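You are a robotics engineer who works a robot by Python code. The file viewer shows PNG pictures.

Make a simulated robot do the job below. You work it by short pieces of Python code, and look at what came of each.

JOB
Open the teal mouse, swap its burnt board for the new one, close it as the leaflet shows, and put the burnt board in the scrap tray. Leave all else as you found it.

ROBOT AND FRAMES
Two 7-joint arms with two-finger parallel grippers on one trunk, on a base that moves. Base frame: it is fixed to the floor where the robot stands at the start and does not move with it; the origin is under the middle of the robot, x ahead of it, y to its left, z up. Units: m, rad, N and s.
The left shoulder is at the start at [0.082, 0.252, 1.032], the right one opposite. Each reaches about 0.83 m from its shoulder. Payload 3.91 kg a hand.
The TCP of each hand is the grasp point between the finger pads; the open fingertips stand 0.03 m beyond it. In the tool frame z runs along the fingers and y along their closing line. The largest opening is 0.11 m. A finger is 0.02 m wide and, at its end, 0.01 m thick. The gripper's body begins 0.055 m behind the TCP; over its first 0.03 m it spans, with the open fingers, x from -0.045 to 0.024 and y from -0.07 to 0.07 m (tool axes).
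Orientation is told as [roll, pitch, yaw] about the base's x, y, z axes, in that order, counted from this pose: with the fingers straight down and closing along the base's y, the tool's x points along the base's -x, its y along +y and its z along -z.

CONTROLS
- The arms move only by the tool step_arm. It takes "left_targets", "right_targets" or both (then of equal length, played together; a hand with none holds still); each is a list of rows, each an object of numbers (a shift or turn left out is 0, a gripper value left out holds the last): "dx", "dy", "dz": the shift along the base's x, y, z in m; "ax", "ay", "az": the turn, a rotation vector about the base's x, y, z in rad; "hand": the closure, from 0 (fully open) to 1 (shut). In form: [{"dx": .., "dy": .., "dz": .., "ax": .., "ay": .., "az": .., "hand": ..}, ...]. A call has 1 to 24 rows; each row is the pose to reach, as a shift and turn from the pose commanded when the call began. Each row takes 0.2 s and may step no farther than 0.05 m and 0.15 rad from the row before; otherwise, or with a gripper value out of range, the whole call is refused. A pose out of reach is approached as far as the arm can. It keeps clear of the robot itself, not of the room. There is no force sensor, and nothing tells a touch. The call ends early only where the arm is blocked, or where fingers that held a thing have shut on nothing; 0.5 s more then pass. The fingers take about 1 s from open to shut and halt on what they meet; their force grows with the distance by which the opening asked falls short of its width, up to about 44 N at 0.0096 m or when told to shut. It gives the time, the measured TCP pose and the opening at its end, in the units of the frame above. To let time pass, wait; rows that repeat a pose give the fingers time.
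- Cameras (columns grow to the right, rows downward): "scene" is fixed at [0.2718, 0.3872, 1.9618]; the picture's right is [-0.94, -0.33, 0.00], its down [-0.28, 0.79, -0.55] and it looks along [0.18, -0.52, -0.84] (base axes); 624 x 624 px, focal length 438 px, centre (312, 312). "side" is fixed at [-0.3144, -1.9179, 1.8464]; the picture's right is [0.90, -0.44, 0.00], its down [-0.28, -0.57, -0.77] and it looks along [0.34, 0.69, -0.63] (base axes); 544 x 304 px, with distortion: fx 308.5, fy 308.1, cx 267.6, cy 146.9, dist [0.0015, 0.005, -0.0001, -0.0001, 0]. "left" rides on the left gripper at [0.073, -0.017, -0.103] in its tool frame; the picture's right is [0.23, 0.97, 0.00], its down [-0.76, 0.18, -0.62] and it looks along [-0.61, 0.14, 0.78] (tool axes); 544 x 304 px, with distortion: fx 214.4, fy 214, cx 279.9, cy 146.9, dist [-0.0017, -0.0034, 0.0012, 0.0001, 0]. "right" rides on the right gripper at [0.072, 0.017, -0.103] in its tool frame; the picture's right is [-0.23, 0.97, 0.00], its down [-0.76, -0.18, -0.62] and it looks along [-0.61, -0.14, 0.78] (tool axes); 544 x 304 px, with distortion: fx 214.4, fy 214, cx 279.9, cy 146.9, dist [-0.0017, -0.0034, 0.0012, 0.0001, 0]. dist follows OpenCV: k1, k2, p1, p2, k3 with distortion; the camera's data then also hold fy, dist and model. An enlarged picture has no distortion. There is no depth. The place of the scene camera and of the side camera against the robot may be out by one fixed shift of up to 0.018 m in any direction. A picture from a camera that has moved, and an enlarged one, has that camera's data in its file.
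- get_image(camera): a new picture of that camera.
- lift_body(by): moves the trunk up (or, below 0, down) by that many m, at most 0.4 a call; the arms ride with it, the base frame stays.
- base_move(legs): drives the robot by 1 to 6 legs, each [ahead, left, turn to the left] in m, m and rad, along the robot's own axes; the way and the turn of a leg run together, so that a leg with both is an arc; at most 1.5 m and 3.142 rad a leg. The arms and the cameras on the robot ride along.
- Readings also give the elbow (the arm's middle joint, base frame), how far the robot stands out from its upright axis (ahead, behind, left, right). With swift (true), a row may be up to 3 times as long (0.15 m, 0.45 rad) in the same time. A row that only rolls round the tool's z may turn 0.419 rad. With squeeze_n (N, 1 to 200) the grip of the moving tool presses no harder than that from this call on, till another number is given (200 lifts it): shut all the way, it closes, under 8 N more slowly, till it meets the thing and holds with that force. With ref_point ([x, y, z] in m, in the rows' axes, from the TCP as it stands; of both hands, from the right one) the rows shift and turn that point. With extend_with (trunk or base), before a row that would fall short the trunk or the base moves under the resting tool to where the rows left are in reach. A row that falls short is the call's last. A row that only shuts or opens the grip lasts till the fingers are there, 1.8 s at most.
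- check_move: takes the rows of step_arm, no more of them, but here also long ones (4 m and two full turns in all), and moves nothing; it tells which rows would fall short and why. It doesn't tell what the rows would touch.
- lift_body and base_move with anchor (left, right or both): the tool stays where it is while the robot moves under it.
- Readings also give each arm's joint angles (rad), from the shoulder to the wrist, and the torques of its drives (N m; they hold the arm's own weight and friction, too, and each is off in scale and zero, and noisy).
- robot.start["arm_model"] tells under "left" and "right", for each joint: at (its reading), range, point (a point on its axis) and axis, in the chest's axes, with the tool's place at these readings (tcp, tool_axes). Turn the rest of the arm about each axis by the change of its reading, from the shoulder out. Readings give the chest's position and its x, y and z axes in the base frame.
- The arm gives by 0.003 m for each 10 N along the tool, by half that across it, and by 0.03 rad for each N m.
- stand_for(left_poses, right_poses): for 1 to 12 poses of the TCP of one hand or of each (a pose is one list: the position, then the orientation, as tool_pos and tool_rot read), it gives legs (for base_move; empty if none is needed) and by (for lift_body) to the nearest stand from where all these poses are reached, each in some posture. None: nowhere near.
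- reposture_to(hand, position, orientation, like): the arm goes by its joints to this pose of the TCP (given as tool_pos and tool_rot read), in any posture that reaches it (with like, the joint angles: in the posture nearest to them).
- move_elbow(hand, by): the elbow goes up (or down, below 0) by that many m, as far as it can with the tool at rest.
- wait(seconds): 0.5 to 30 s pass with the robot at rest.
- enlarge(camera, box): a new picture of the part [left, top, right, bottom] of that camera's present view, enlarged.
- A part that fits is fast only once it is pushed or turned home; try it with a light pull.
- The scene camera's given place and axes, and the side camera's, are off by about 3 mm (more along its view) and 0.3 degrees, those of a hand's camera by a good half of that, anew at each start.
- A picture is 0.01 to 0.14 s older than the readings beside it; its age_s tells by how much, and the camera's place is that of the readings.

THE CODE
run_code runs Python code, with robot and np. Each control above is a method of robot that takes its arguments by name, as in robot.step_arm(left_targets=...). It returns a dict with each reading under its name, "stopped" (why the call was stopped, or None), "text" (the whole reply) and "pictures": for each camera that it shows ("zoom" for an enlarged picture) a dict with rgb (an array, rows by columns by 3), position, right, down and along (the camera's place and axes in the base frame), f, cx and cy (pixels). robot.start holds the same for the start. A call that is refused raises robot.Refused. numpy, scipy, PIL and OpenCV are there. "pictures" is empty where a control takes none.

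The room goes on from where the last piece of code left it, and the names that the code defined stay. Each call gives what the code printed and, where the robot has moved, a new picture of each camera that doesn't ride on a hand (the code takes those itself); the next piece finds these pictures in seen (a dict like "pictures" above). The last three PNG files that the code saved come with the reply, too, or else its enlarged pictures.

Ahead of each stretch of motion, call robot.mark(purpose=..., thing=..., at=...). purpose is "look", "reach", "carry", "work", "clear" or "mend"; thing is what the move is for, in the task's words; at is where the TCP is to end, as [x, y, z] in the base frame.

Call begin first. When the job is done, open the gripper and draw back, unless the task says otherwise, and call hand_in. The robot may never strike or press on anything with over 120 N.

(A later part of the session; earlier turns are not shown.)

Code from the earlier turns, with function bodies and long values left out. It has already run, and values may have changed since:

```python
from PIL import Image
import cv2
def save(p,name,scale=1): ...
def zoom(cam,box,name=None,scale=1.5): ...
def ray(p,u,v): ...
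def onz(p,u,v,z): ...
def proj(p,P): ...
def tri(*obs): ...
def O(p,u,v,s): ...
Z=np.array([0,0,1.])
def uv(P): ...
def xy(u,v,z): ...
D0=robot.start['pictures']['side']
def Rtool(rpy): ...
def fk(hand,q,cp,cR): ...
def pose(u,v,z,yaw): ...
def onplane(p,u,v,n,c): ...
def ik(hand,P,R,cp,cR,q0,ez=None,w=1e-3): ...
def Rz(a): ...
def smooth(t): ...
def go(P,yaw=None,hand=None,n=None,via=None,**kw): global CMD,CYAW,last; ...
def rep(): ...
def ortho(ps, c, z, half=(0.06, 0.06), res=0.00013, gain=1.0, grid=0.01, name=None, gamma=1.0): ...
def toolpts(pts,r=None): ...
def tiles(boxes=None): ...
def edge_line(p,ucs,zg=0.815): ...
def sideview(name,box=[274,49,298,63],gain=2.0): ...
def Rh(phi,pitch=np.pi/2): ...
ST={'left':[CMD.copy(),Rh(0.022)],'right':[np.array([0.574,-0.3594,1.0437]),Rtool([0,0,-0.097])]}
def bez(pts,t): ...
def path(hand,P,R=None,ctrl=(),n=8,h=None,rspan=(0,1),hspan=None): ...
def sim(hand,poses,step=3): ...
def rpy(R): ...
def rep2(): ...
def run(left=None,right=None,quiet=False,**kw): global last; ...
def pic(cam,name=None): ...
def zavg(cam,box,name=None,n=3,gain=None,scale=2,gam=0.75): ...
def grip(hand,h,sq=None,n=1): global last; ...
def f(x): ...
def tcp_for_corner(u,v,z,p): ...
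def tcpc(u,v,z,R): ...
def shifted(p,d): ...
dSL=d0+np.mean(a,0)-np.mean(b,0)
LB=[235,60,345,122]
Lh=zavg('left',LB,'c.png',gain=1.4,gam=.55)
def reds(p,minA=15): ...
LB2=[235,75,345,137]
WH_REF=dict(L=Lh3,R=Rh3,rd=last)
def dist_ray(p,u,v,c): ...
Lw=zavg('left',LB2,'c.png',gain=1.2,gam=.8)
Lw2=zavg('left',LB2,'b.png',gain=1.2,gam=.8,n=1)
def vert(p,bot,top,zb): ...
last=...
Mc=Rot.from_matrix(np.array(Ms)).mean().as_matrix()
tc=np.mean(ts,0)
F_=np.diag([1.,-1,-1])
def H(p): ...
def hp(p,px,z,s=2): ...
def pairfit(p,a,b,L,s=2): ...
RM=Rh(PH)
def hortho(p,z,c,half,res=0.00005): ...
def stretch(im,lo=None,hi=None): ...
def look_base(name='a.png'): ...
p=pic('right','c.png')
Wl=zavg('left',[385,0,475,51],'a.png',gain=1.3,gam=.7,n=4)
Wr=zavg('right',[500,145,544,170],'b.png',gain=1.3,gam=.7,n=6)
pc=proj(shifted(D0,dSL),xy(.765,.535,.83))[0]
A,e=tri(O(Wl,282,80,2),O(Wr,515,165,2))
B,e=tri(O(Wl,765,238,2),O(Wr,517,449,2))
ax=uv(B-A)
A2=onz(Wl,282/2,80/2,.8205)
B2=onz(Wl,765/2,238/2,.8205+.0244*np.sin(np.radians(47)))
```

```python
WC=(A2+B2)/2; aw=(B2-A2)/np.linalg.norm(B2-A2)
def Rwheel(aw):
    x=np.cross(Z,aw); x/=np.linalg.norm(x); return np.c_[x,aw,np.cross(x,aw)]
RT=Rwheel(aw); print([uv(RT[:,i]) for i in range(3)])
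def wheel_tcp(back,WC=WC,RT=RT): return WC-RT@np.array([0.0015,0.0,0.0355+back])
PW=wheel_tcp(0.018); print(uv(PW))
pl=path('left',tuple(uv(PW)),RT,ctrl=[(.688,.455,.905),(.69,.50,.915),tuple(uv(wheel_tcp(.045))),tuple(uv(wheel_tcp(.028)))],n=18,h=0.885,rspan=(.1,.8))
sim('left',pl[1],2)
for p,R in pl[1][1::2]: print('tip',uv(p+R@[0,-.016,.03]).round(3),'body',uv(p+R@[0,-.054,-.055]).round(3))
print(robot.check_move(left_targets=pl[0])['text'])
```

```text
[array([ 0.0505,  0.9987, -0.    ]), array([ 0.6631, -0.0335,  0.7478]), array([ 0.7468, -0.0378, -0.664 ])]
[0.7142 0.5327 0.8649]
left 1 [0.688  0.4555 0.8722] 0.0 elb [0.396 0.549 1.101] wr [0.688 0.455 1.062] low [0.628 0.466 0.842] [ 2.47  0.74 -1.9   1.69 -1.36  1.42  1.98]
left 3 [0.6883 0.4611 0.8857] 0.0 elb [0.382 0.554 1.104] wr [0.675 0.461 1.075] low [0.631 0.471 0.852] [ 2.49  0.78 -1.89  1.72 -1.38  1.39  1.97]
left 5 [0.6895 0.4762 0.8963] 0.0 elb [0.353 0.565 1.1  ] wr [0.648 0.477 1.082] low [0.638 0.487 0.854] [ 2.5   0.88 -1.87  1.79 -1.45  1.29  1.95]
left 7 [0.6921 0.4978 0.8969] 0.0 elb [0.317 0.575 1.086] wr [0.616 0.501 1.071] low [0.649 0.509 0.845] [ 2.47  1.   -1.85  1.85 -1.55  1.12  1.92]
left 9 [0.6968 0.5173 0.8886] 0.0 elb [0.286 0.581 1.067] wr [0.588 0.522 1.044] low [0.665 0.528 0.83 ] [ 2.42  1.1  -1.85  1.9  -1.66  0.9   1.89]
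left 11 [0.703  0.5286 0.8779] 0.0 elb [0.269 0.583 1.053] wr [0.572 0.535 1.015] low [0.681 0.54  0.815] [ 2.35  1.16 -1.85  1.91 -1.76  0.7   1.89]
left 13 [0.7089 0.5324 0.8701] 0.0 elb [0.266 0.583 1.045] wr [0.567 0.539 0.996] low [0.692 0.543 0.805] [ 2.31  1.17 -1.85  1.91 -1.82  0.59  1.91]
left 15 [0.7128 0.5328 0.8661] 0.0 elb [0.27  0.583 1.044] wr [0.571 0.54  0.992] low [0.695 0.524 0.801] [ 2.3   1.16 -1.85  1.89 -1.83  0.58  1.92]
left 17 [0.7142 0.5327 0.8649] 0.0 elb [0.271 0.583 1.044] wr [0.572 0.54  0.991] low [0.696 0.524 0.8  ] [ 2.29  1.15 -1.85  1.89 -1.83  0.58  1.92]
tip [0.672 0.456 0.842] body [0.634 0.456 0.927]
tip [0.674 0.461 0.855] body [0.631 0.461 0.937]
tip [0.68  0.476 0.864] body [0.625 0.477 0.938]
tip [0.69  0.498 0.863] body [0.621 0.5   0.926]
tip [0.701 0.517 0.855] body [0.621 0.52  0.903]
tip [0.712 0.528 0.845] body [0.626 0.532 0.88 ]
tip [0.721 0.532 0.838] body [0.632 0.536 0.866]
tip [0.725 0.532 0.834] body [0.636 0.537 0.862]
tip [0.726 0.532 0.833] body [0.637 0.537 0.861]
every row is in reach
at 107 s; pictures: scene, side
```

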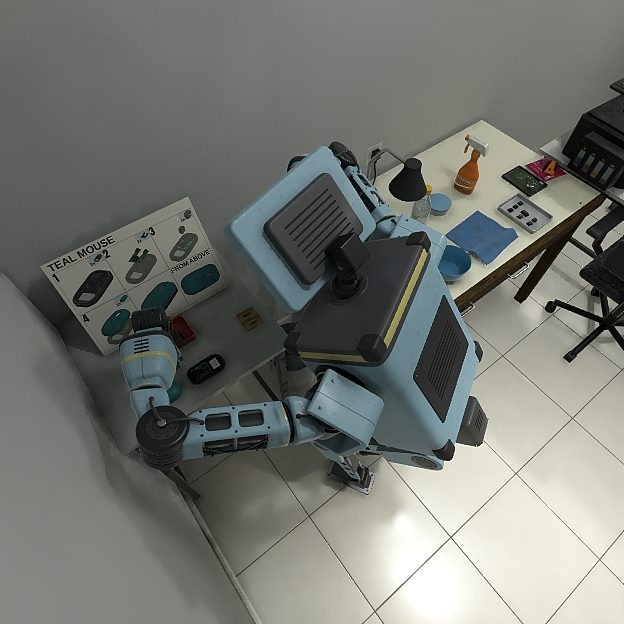

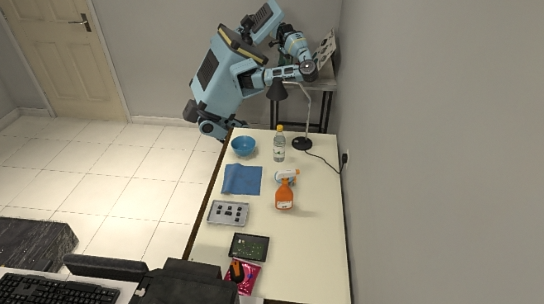

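```python
robot.mark(purpose='mend',thing='wheel of the teal mouse',at=[float(x) for x in wheel_tcp(0)])
pl=path('left',tuple(uv(PW)),RT,ctrl=[(.688,.455,.905),(.69,.50,.915),tuple(uv(wheel_tcp(.045))),tuple(uv(wheel_tcp(.028)))],n=23,h=0.877,rspan=(.1,.8))
run(left=pl)
Wl2=zavg('left',[240,55,350,125],'a.png',gain=1.3,gam=.7,n=4)
Wr2=zavg('right',[492,135,544,170],'b.png',gain=1.3,gam=.7,n=6)
print(proj(H(Wl2),np.array([[.0015,.012,-.0535],[.0015,-.012,-.0535]]))*2)
```

```text
L t 112.1 tcp [0.7136 0.5326 0.8643] cmd [0.7142 0.5327 0.8649] roterr [0.001 0.003 0.   ] gap 0.013 elb [0.271 0.581 1.042] tq [14.16, -1.88, 9.13, 0.01, -0.01, -0.75, 0.08]
R t 112.1 tcp [0.6766 0.0175 1.0442] cmd [0.677  0.0185 1.0437] roterr [ 0.     0.004 -0.004] gap 0.0769 elb [ 0.827 -0.218  1.104] tq [13.83, -1.46, 5.94, -2.51, 0.01, -0.02, 0.05]
[[281.913  329.742 ]
 [540.948  386.0046]]
at 112 s; pictures: scene, side, a.png, b.png
```

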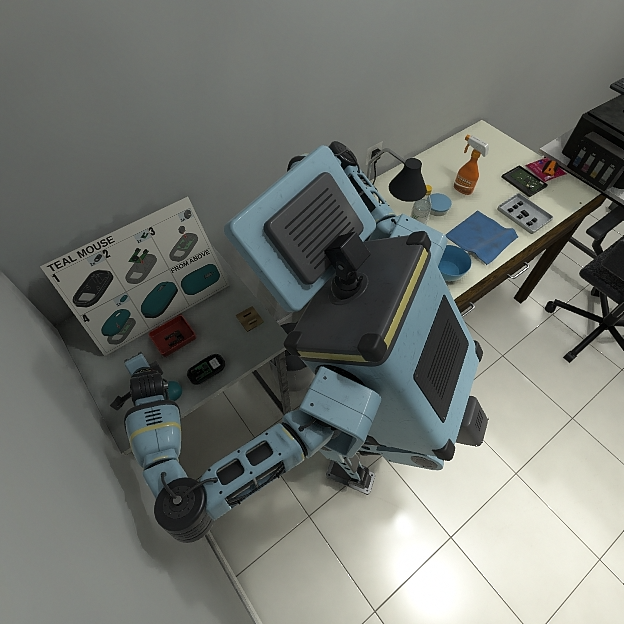

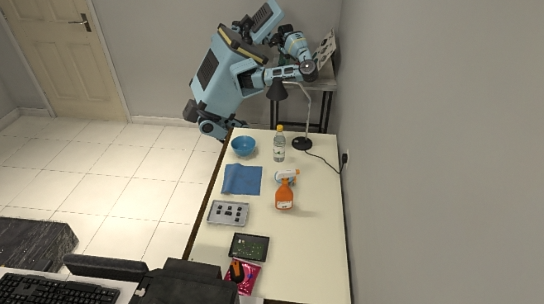

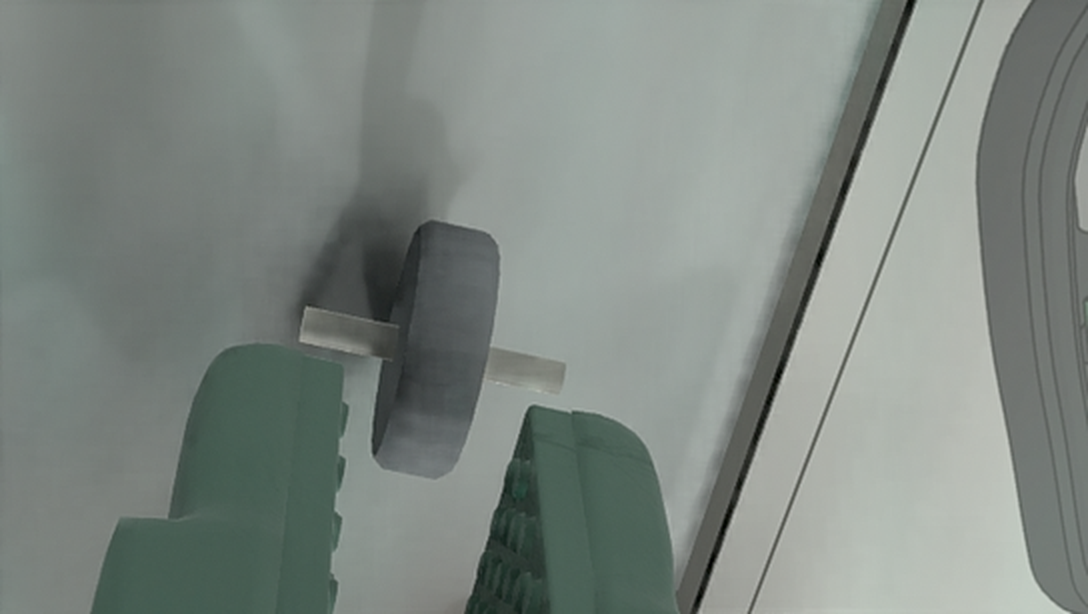

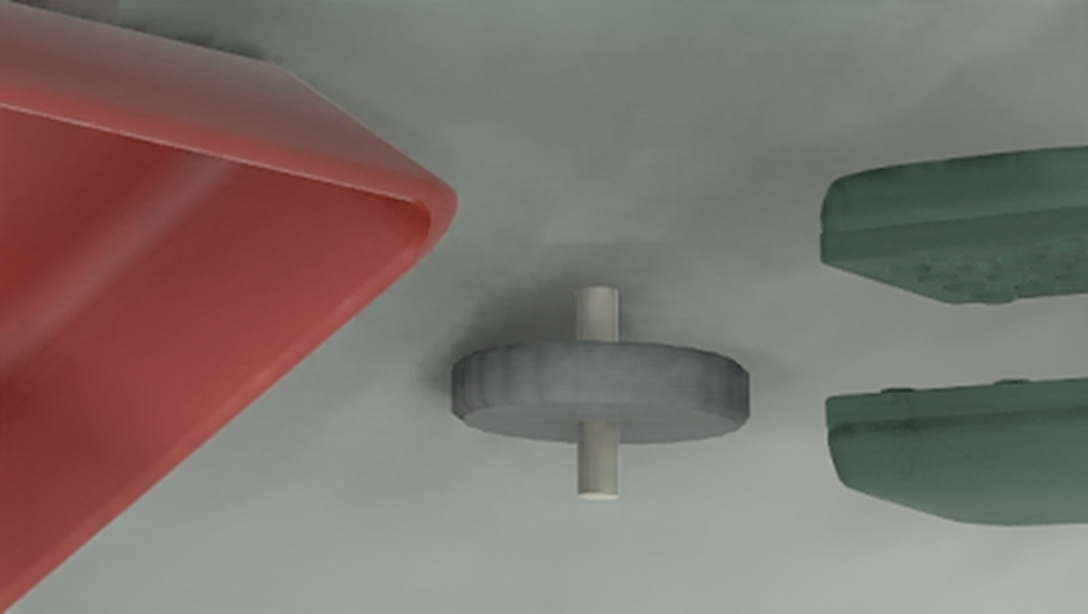

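```python
for L_ in (.0238,.024,.0244): print(L_,pairfit(Wl2,(302,324),(565,377),L_))
A3,e=tri(O(Wl2,302,324,2),O(Wr2,597,290,2));B3,e2=tri(O(Wl2,565,377,2),O(Wr2,598,495,2));print(uv(A3),uv(B3),e,e2,np.linalg.norm(A3-B3))
A4,e=tri(O(Wl2,302,324,2),O(Wl,282,80,2));B4,e2=tri(O(Wl2,565,377,2),O(Wl,765,238,2));print(uv(A4),uv(B4),e,e2,np.linalg.norm(A4-B4))
def tohand(p,X):
    c=np.c_[p['right'],p['down'],p['along']].T@(X-p['position']); return F_@(tc+Mc@c)*1000
print(tohand(Wl2,A3),tohand(Wl2,B3),tohand(Wl2,A4),tohand(Wl2,B4))
def wheelfit(p,top,bot,r=.0112):
    o,d1=ray(H(p),top[0]/2,top[1]/2); _,d2=ray(H(p),bot[0]/2,bot[1]/2)
    a1=np.arctan2(d1[0],-d1[2]);a2=np.arctan2(d2[0],-d2[2]);D=r/np.sin((a1-a2)/2);m=(a1+a2)/2
    return np.array([o[0]+D*np.sin(m),o[2]-D*np.cos(m)])*1000
print('ref grip',wheelfit(Lw,(478,171),(425,476)),'after drop',wheelfit(Lw2,(480,151),(428,452)),'now',wheelfit(Wl2,(460,227),(410,474)))
```

```text
0.0238 (array([  3.9569,  -1.4245, -50.5846]), 0.0169)
0.024 (array([  3.3737,  -1.5767, -51.8827]), 0.0169)
0.0244 (array([  2.2074,  -1.8812, -54.479 ]), 0.0169)
[0.7465 0.5338 0.8204] [0.7627 0.5333 0.8382] [0.0010513724904628503, 0.0010513724904628213] [0.0012184288489194282, 0.001218428848919587] 0.02409028813019543
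[0.7472 0.5332 0.8203] [0.7633 0.5325 0.8382] [0.0008861723046979973, 0.0008861723046977073] [0.0011631140035565596, 0.0011631140035565483] 0.02413075184767741
[  2.2227  11.3859 -53.3012] [  2.5332 -12.7015 -53.5014] [  1.6146  10.9929 -53.8595] [  1.8082 -13.1368 -53.9723]
ref grip [  0.3826 -35.9695] after drop [  0.5565 -39.1411] now [  1.2637 -56.2267]
at 112 s; pictures: none, as the robot has not moved
```

```python
def tmove(d,n,**kw):
    p,R=ST['left']; run(left=path('left',tuple(uv(p+R@(np.array(d)/1000))),n=n,**kw))
tmove((0.8,1.3,9.5),7)
Wl3=zavg('left',[240,55,350,125],'a.png',gain=1.3,gam=.7,n=4)
Wr3=zavg('right',[492,135,544,170],'b.png',gain=1.3,gam=.7,n=6)
```

```text
L t 113.7 tcp [0.7228 0.5322 0.8586] cmd [0.7222 0.5331 0.8596] roterr [0.001 0.003 0.   ] gap 0.013 elb [0.282 0.584 1.047] tq [14.76, -2.17, 8.98, 0.47, -0.21, -0.66, 0.22]
R t 113.7 tcp [0.6768 0.0174 1.0443] cmd [0.677  0.0185 1.0437] roterr [ 0.     0.004 -0.004] gap 0.0769 elb [ 0.826 -0.219  1.107] tq [14.13, -1.79, 6.33, -2.79, 0.0, -0.03, 0.02]
at 114 s; pictures: scene, side, a.png, b.png
```

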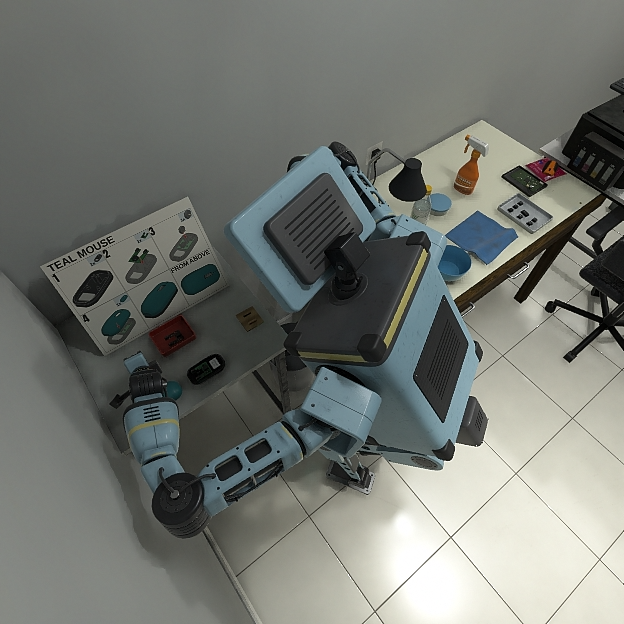

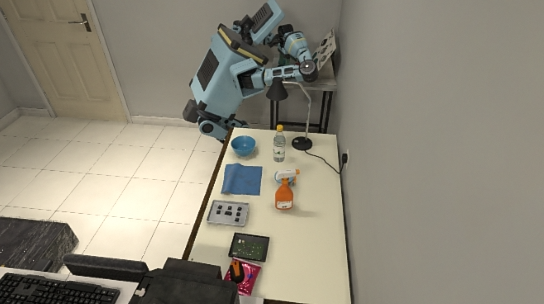

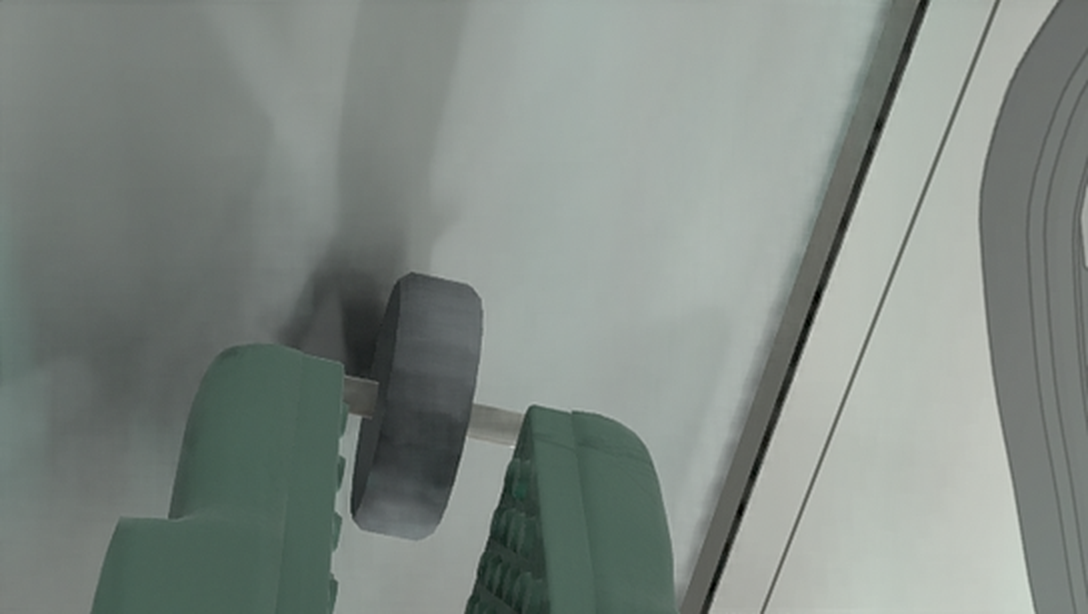

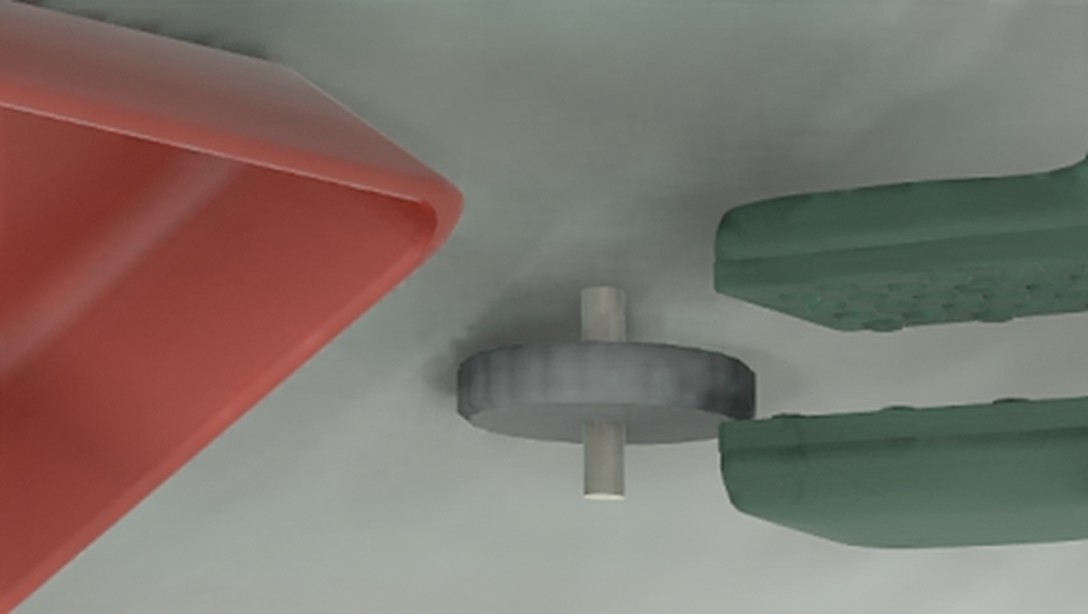

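```python
w=wheelfit(Wl3,(443,279),(390,536)); print(w)
print('left face at axle now',hp(Wl3,(378,399),-.0425)*1000,'before',hp(Wl2,(397,342),-.0525)*1000,'after drop (centred)',hp(Lw2,(405,292),-.0353)*1000)
X,e=tri(O(Wl3,378,399,2),O(Wr3,603,361,2)); print(tohand(Wl3,X),e)
```

```text
[  0.4234 -45.7657]
left face at axle now [  2.2104   3.1983 -42.5   ] before [  3.1445   1.8227 -52.5   ] after drop (centred) [  2.6121   3.2375 -35.3   ]
[  1.4306   4.1713 -43.4463] [0.001103865280578087, 0.0011038652805779778]
at 114 s; pictures: none, as the robot has not moved
```

```python
tmove((0,0,6.8),8)
Wl4=zavg('left',LB2,'a.png',gain=1.3,gam=.7,n=4)
Wr4=zavg('right',[492,135,544,170],'b.png',gain=1.3,gam=.7,n=6)
```

```text
L t 115.4 tcp [0.7274 0.5322 0.8539] cmd [0.7272 0.5329 0.8551] roterr [0.001 0.003 0.   ] gap 0.013 elb [0.287 0.582 1.044] tq [15.54, -2.3, 8.81, 0.17, -0.12, -0.71, 0.21]
R t 115.4 tcp [0.6767 0.0174 1.0442] cmd [0.677  0.0185 1.0437] roterr [ 0.     0.004 -0.004] gap 0.0769 elb [ 0.826 -0.219  1.107] tq [14.16, -1.3, 5.75, -3.34, 0.01, 0.1, 0.04]
at 115 s; pictures: scene, side, a.png, b.png
```

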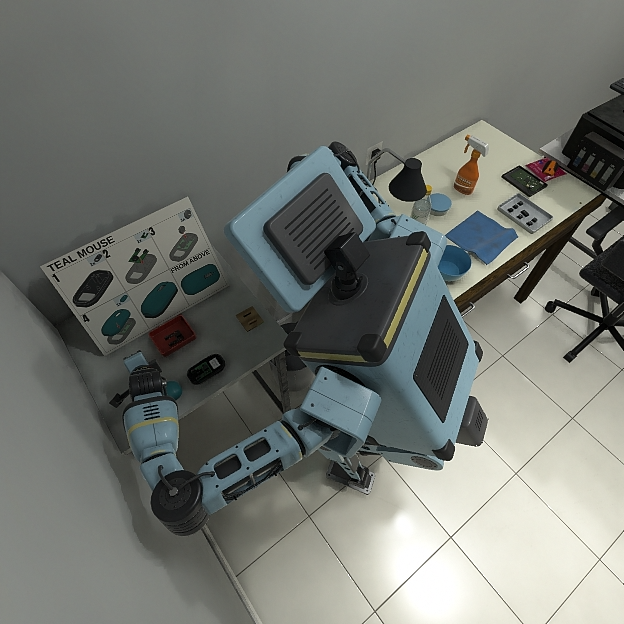

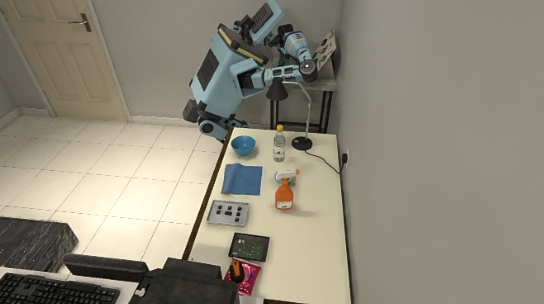

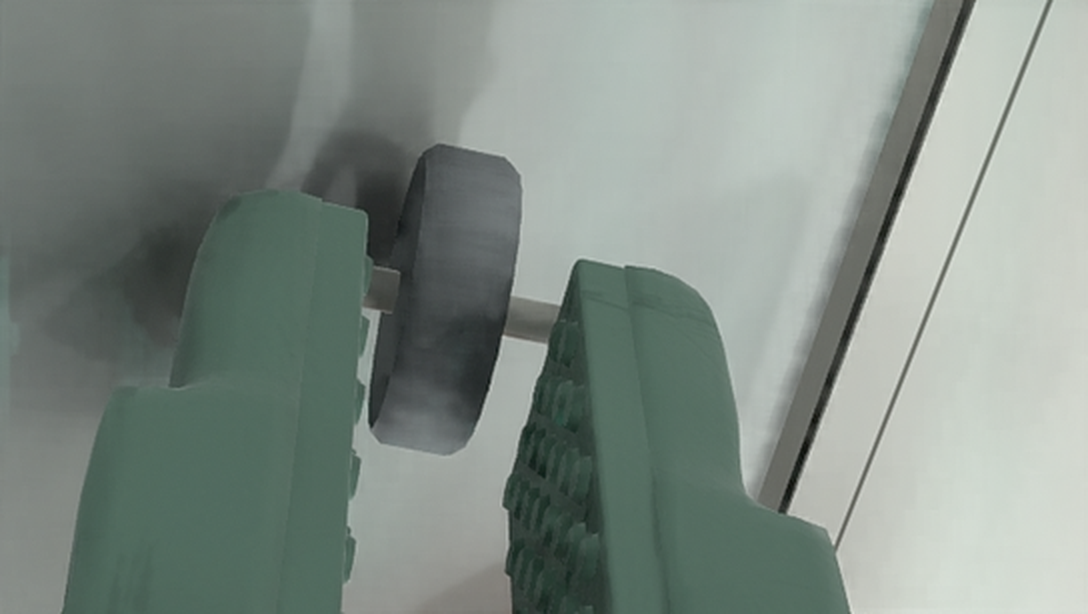

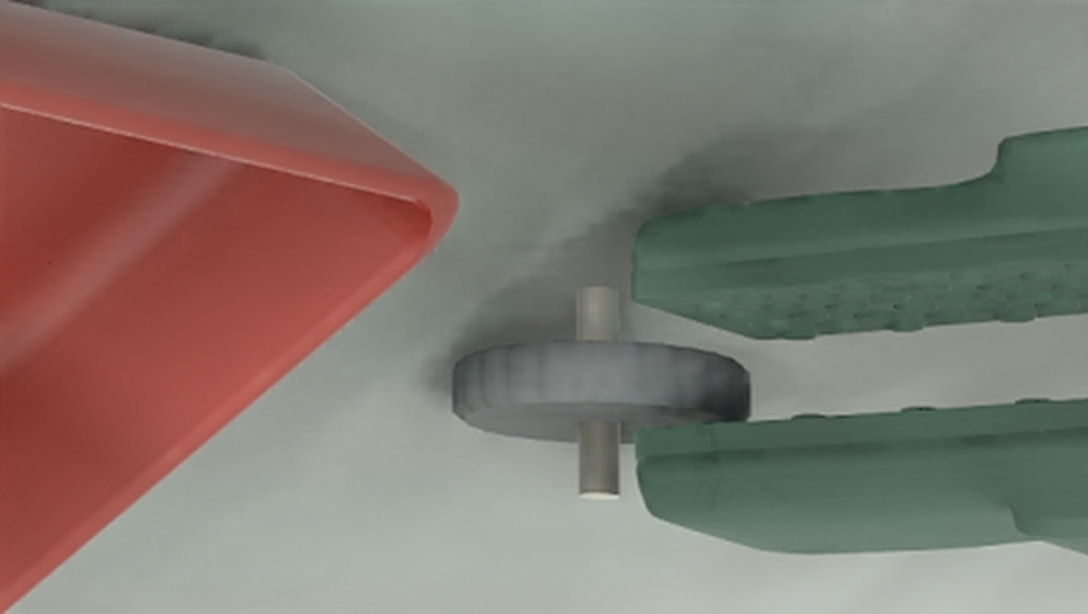

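```python
grip('left',1,7)
Wl5=zavg('left',LB2,'a.png',gain=1.3,gam=.7,n=4)
Wr5=zavg('right',[492,135,544,170],'b.png',gain=1.3,gam=.7,n=6)
```

```text
L t 116.2 tcp [0.7274 0.5322 0.8536] cmd [0.7272 0.5329 0.8551] roterr [-0.    -0.    -0.002] gap 0.0059 elb [0.287 0.582 1.044] tq [14.32, -1.44, 8.21, 0.2, -0.09, -0.5, 0.19]
R t 116.2 tcp [0.6766 0.0174 1.0442] cmd [0.677  0.0185 1.0437] roterr [ 0.     0.004 -0.004] gap 0.0769 elb [ 0.826 -0.219  1.107] tq [13.18, -1.63, 6.12, -2.64, 0.0, 0.11, 0.09]
at 116 s; pictures: scene, side, a.png, b.png
```

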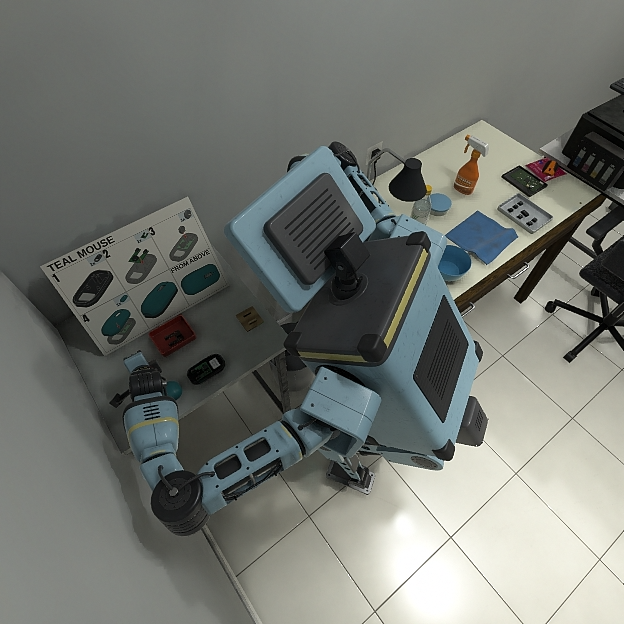

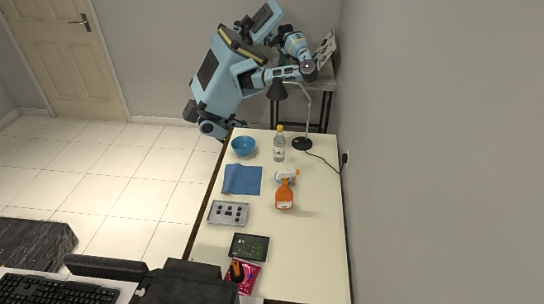

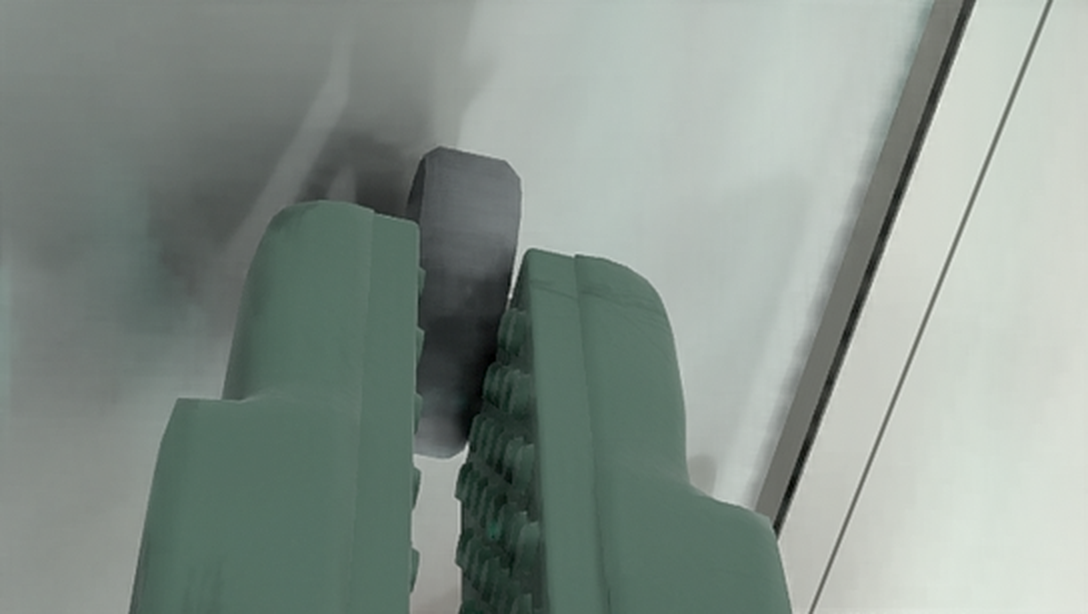

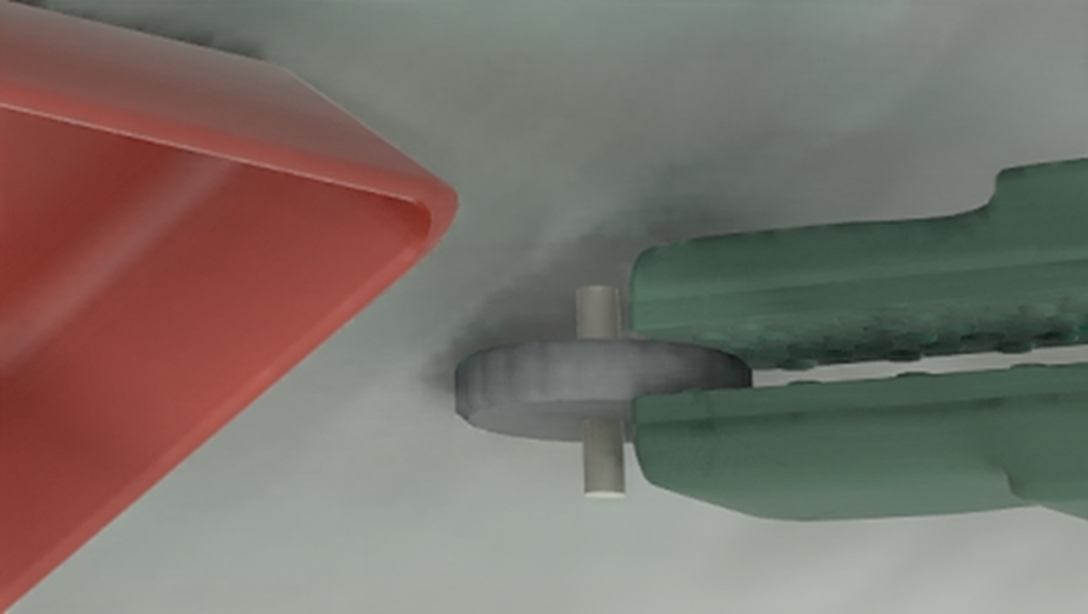

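```python
c=uv(ST['left'][0])
robot.mark(purpose='carry',thing='wheel of the teal mouse',at=[float(x) for x in xy(.6258,.4142,.879)])
pl=path('left',(.6258,.4142,.898),RM,ctrl=[(c[0]-.005,c[1],.89),(.71,.52,.925),(.64,.43,.925),(.6258,.4142,.915),(.6258,.4142,.902)],n=22,h=1,rspan=(.12,.75))
for p,R in pl[1][1::2]: print(uv(p+R@[.002,0,.0353]).round(3))
t=robot.check_move(left_targets=pl[0])['text']; print(t)
assert t.startswith('every')
run(left=pl,squeeze_n=14)
Wl6=zavg('left',[240,50,350,125],'a.png',gain=1.5,gam=.5,n=5)
pc=proj(pic('right'),xy(.626,.416,.85))[0]; print(pc)
```

```text
[0.753 0.533 0.837]
[0.749 0.531 0.849]
[0.738 0.523 0.863]
[0.716 0.502 0.876]
[0.686 0.473 0.881]
[0.657 0.445 0.881]
[0.637 0.427 0.876]
[0.628 0.419 0.87 ]
[0.626 0.416 0.866]
[0.626 0.416 0.863]
[0.626 0.416 0.863]
every row is in reach
L t 120.7 tcp [0.6251 0.4147 0.8989] cmd [0.6258 0.4142 0.898 ] roterr [-0.001  0.001  0.003] gap 0.0061 elb [0.355 0.561 1.119] tq [15.9, -2.34, 8.05, -1.94, 0.05, 0.04, 0.14]
R t 120.7 tcp [0.6766 0.0175 1.0442] cmd [0.677  0.0185 1.0437] roterr [ 0.     0.004 -0.004] gap 0.0769 elb [ 0.826 -0.219  1.107] tq [13.71, -1.23, 6.04, -3.04, 0.03, 0.01, 0.03]
[551.3629  88.53  ]
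at 121 s; pictures: scene, side, a.png
```

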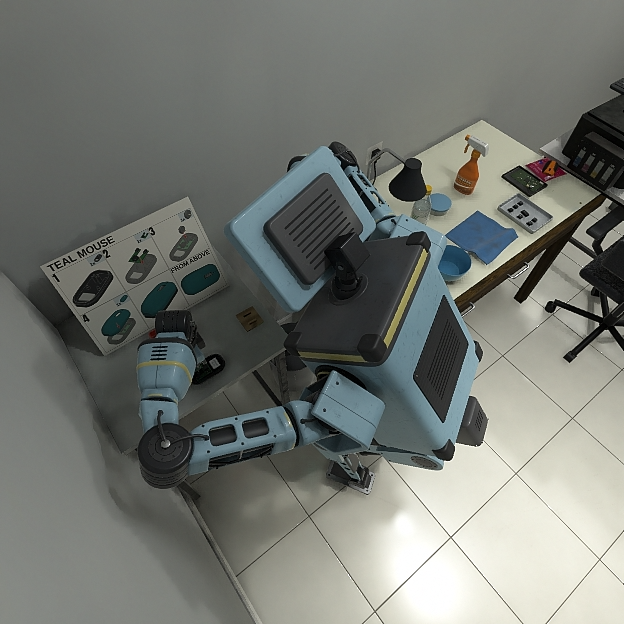

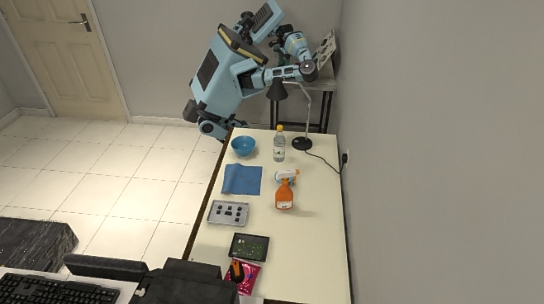

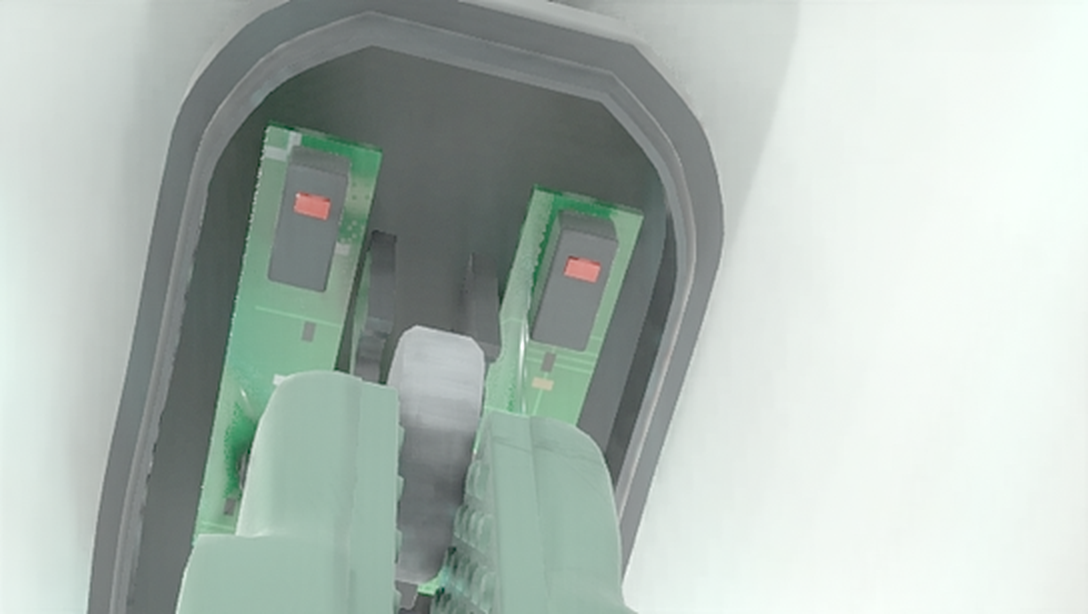

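```python
def forkcmp(name='a.png'):
    p=zavg('left',[245,62,335,113],gain=1.6,gam=.5,n=6); z=last['left_tool_pos'][2]
    ims=[]
    for q,zz_ in ((WH_REF['L'],.877),(Lh,.8892),(p,z)):
        a=hortho(q,.8225-zz_,(.006,0),(.008,.010)); b=hortho(q,.8452-zz_,(.006,0),(.008,.010))
        im=np.vstack([stretch(a,60,160),stretch(b,60,160)]).copy()
        for y in (160,480): cv2.line(im,(0,y),(399,y),(255,0,0),1)
        cv2.line(im,(200,0),(200,639),(255,0,0),1); ims.append(im)
    Image.fromarray(np.hstack(ims)).save(name)
    for q in (WH_REF['L'],Lh,p):
        a=[r for r in reds(q)]
        if len(a)==2: print(q['rd']['left_tool_pos'][2],pairfit(q,a[0],a[1],.0266,1),(hp(q,a[0],.8364-q['rd']['left_tool_pos'][2],1)+hp(q,a[1],.8364-q['rd']['left_tool_pos'][2],1))*500)
    return p
forkcmp();
print('wheel lateral',hp(Lw,(478,171),-.0333-.0045)*1000,hp(Wl6,(445,331),-.0353-.0045)*1000)
```

```text
0.877 (array([ 12.742 ,   0.538 , -39.1857]), -0.0131) [ 12.1429   0.3783 -40.6   ]
0.8892 (array([ 12.6505,  -0.4433, -50.9482]), -0.0109) [ 11.9246  -0.6483 -52.8   ]
0.8989 (array([ 12.9112,  -0.0452, -60.0177]), -0.0051) [ 11.9959  -0.2987 -62.5   ]
wheel lateral [ 11.7986  -0.0108 -37.8   ] [ 12.2503   0.4032 -39.8   ]
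at 121 s; pictures: a.png
```

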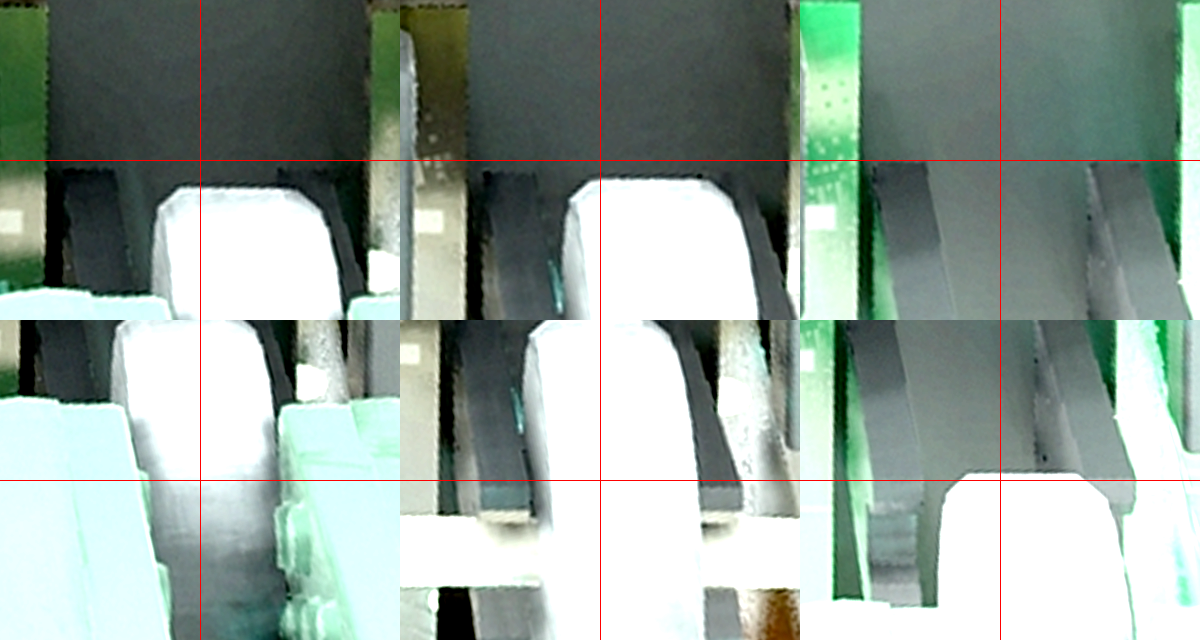

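```python
run(left=path('left',(.6260,.4144,.8928),n=5))
forkcmp();
```

```text
L t 121.9 tcp [0.6261 0.4142 0.893 ] cmd [0.626  0.4144 0.8928] roterr [-0.001 -0.001  0.003] gap 0.0061 elb [0.357 0.56  1.117] tq [15.13, -2.91, 7.77, -1.92, 0.05, -0.06, 0.2]
R t 121.9 tcp [0.6767 0.0174 1.0442] cmd [0.677  0.0185 1.0437] roterr [ 0.     0.004 -0.004] gap 0.0769 elb [ 0.826 -0.219  1.107] tq [13.28, -1.43, 6.11, -2.62, -0.03, -0.03, 0.06]
0.877 (array([ 12.742 ,   0.538 , -39.1857]), -0.0131) [ 12.1429   0.3783 -40.6   ]
0.8892 (array([ 12.6505,  -0.4433, -50.9482]), -0.0109) [ 11.9246  -0.6483 -52.8   ]
0.893 (array([ 12.6257,   0.1339, -55.1581]), -0.0052) [ 12.0752  -0.0163 -56.6   ]
at 122 s; pictures: scene, side, a.png
```

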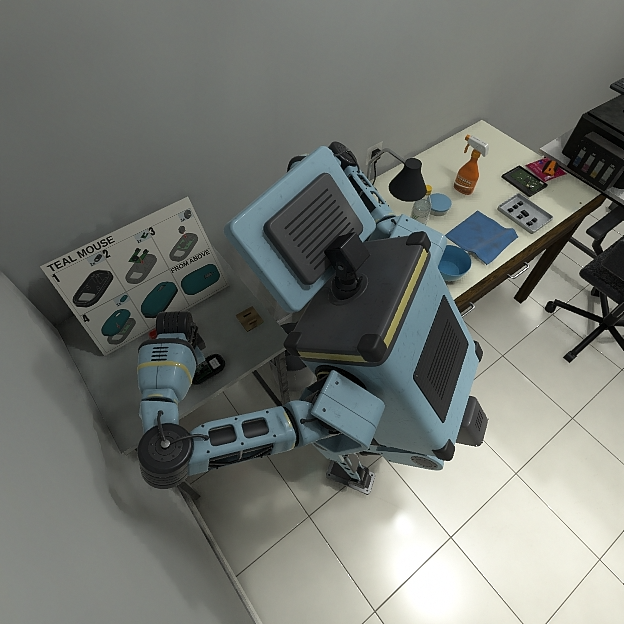

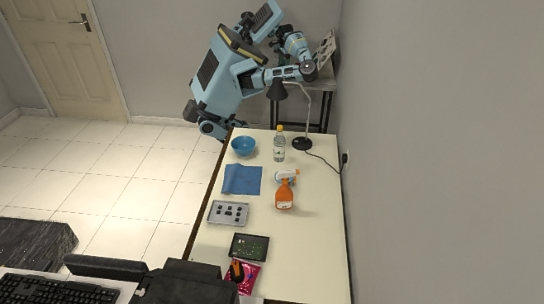

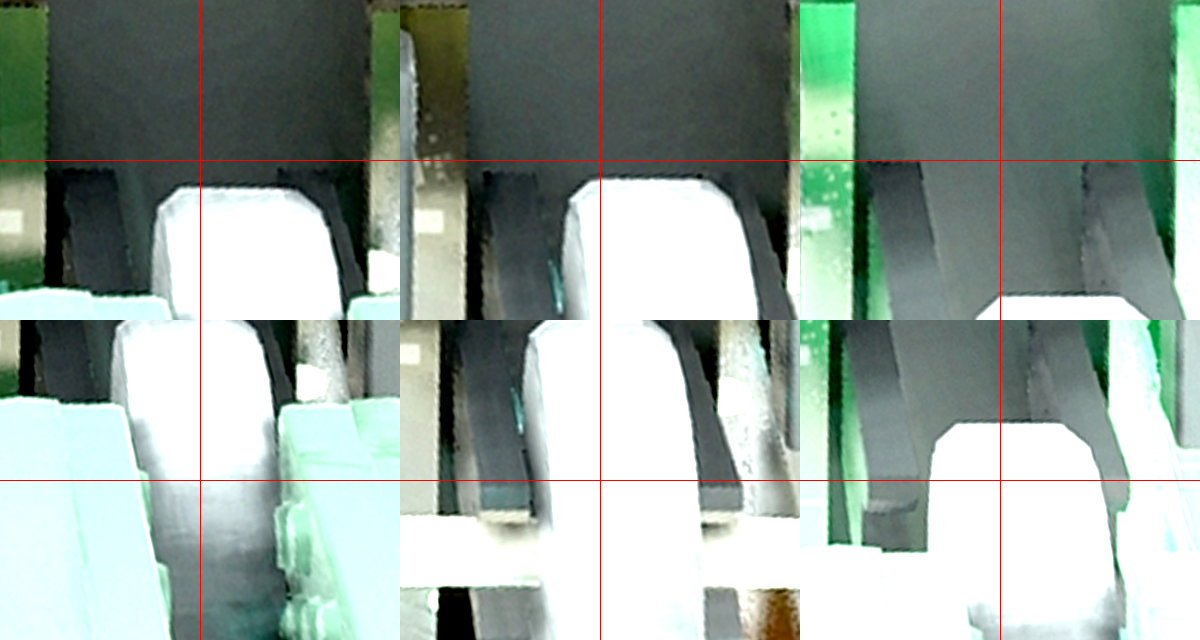

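```python
run(left=path('left',(.6261,.4144,.8788),n=11))
Wl7=zavg('left',LB2,'b.png',gain=1.4,gam=.55,n=4)
forkcmp();
```

```text
L t 124.2 tcp [0.6261 0.4138 0.8789] cmd [0.6261 0.4144 0.8788] roterr [ 0.    -0.001  0.003] gap 0.0061 elb [0.357 0.565 1.108] tq [14.06, -3.26, 7.32, -1.2, 0.0, -0.07, 0.2]
R t 124.2 tcp [0.6765 0.0173 1.0442] cmd [0.677  0.0185 1.0437] roterr [ 0.     0.004 -0.004] gap 0.0769 elb [ 0.826 -0.219  1.107] tq [13.79, -0.98, 6.18, -2.65, 0.01, 0.05, 0.04]
0.877 (array([ 12.742 ,   0.538 , -39.1857]), -0.0131) [ 12.1429   0.3783 -40.6   ]
0.8892 (array([ 12.6505,  -0.4433, -50.9482]), -0.0109) [ 11.9246  -0.6483 -52.8   ]
0.8789 (array([ 12.2741,   0.177 , -41.6189]), -0.0044) [ 11.9043   0.077  -42.5   ]
at 124 s; pictures: scene, side, b.png, a.png
```

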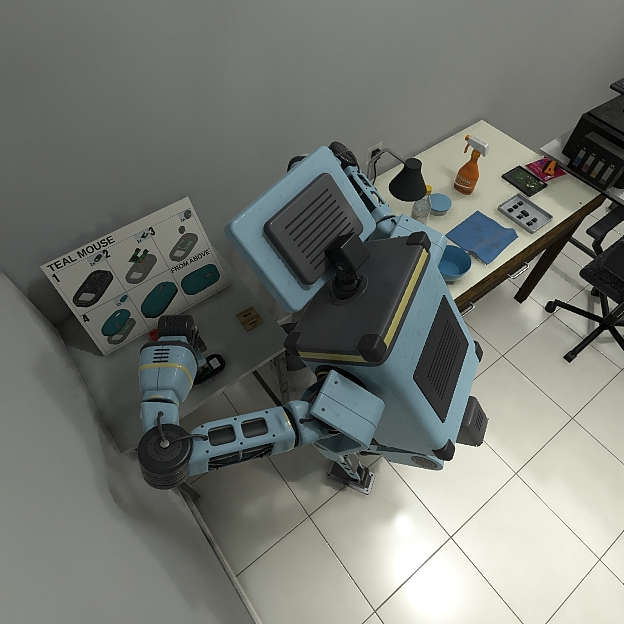

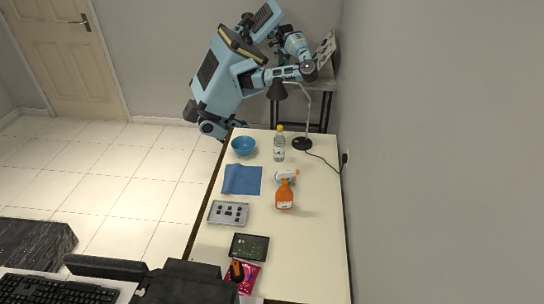

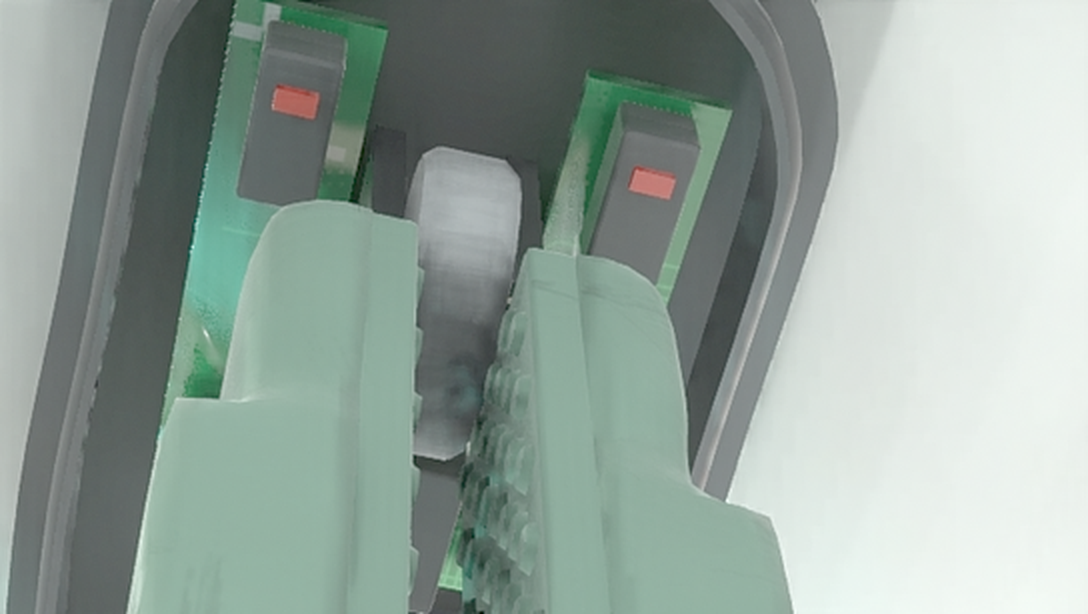

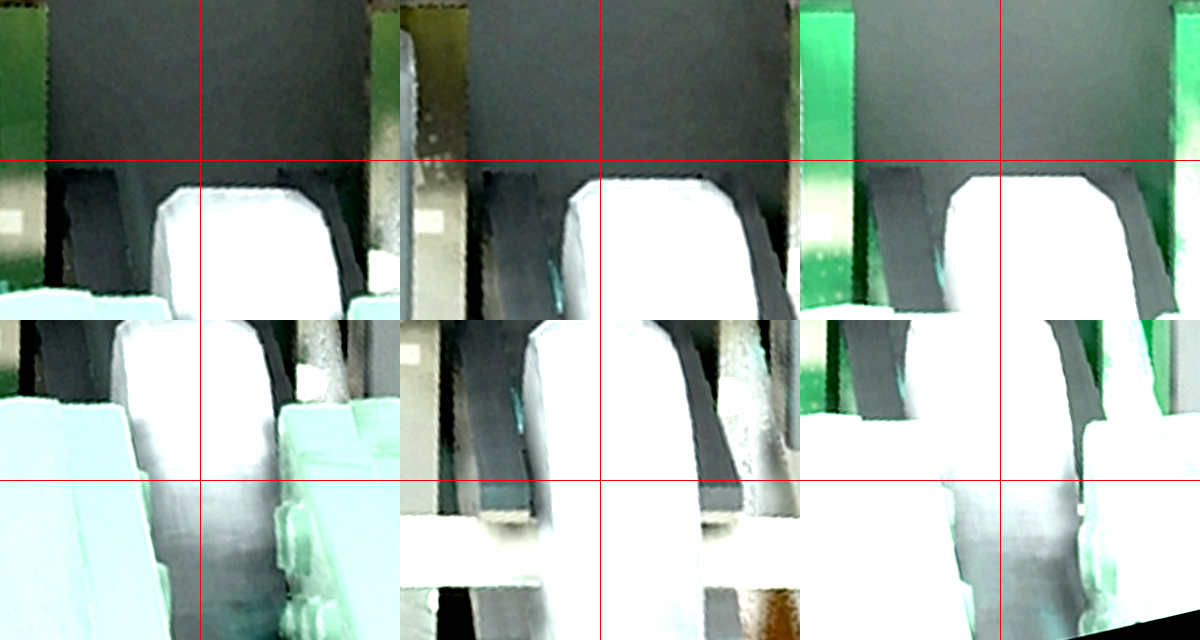

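```python
robot.mark(purpose='work',thing='wheel of the teal mouse',at=[float(x) for x in xy(.6261,.4144,.8788)])
run(left=path('left',(.6261,.4144,.8765),n=3))
robot.mark(purpose='clear',thing='wheel of the teal mouse',at=[float(x) for x in xy(.6261,.4144,.8895)])
pl=path('left',(.6261,.4144,.8792),n=2); rows=pl[0]+[dict(pl[0][-1],hand=0.795)]
run(left=(rows,pl[1]))
run(left=path('left',(.6258,.4146,.8895),n=4))
Wl8=zavg('left',LB,'b.png',gain=1.4,gam=.55,n=4)
z=last['left_tool_pos'][2]
Image.fromarray(np.hstack([stretch(hortho(Lh,.8452-.8892,(.002,0),(.015,.014)),50,230),stretch(hortho(Wl8,.8452-z,(.002,0),(.015,.014)),50,230)])).save('a.png')
```

```text
L t 124.9 tcp [0.6262 0.4137 0.8788] cmd [0.6261 0.4144 0.8765] roterr [ 0.    -0.001  0.003] gap 0.0061 elb [0.353 0.56  1.11 ] tq [12.91, -3.34, 5.97, -1.08, 0.03, -0.18, 0.17]
R t 124.9 tcp [0.6763 0.0171 1.0443] cmd [0.677  0.0185 1.0437] roterr [ 0.     0.004 -0.004] gap 0.0769 elb [ 0.826 -0.219  1.107] tq [13.75, -1.21, 6.45, -2.93, 0.0, -0.04, 0.13]
L t 125.8 tcp [0.6266 0.4135 0.878 ] cmd [0.6261 0.4144 0.8792] roterr [ 0.    -0.001  0.003] gap 0.0222 elb [0.353 0.56  1.11 ] tq [15.64, -1.91, 7.73, -1.27, 0.06, -0.02, 0.2]
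R t 125.8 tcp [0.6767 0.0174 1.0442] cmd [0.677  0.0185 1.0437] roterr [ 0.     0.004 -0.004] gap 0.0769 elb [ 0.826 -0.219  1.107] tq [13.79, -1.83, 6.16, -2.59, 0.06, 0.02, 0.04]
L t 126.9 tcp [0.6256 0.4147 0.8881] cmd [0.6258 0.4146 0.8895] roterr [ 0.    -0.001  0.003] gap 0.0222 elb [0.359 0.563 1.115] tq [16.27, -2.0, 8.08, -1.24, 0.16, 0.09, 0.23]
R t 126.9 tcp [0.6766 0.0175 1.0442] cmd [0.677  0.0185 1.0437] roterr [ 0.     0.004 -0.004] gap 0.0769 elb [ 0.826 -0.219  1.107] tq [12.94, -0.91, 5.95, -2.73, -0.04, 0.05, -0.03]
at 127 s; pictures: scene, side, b.png, a.png
```

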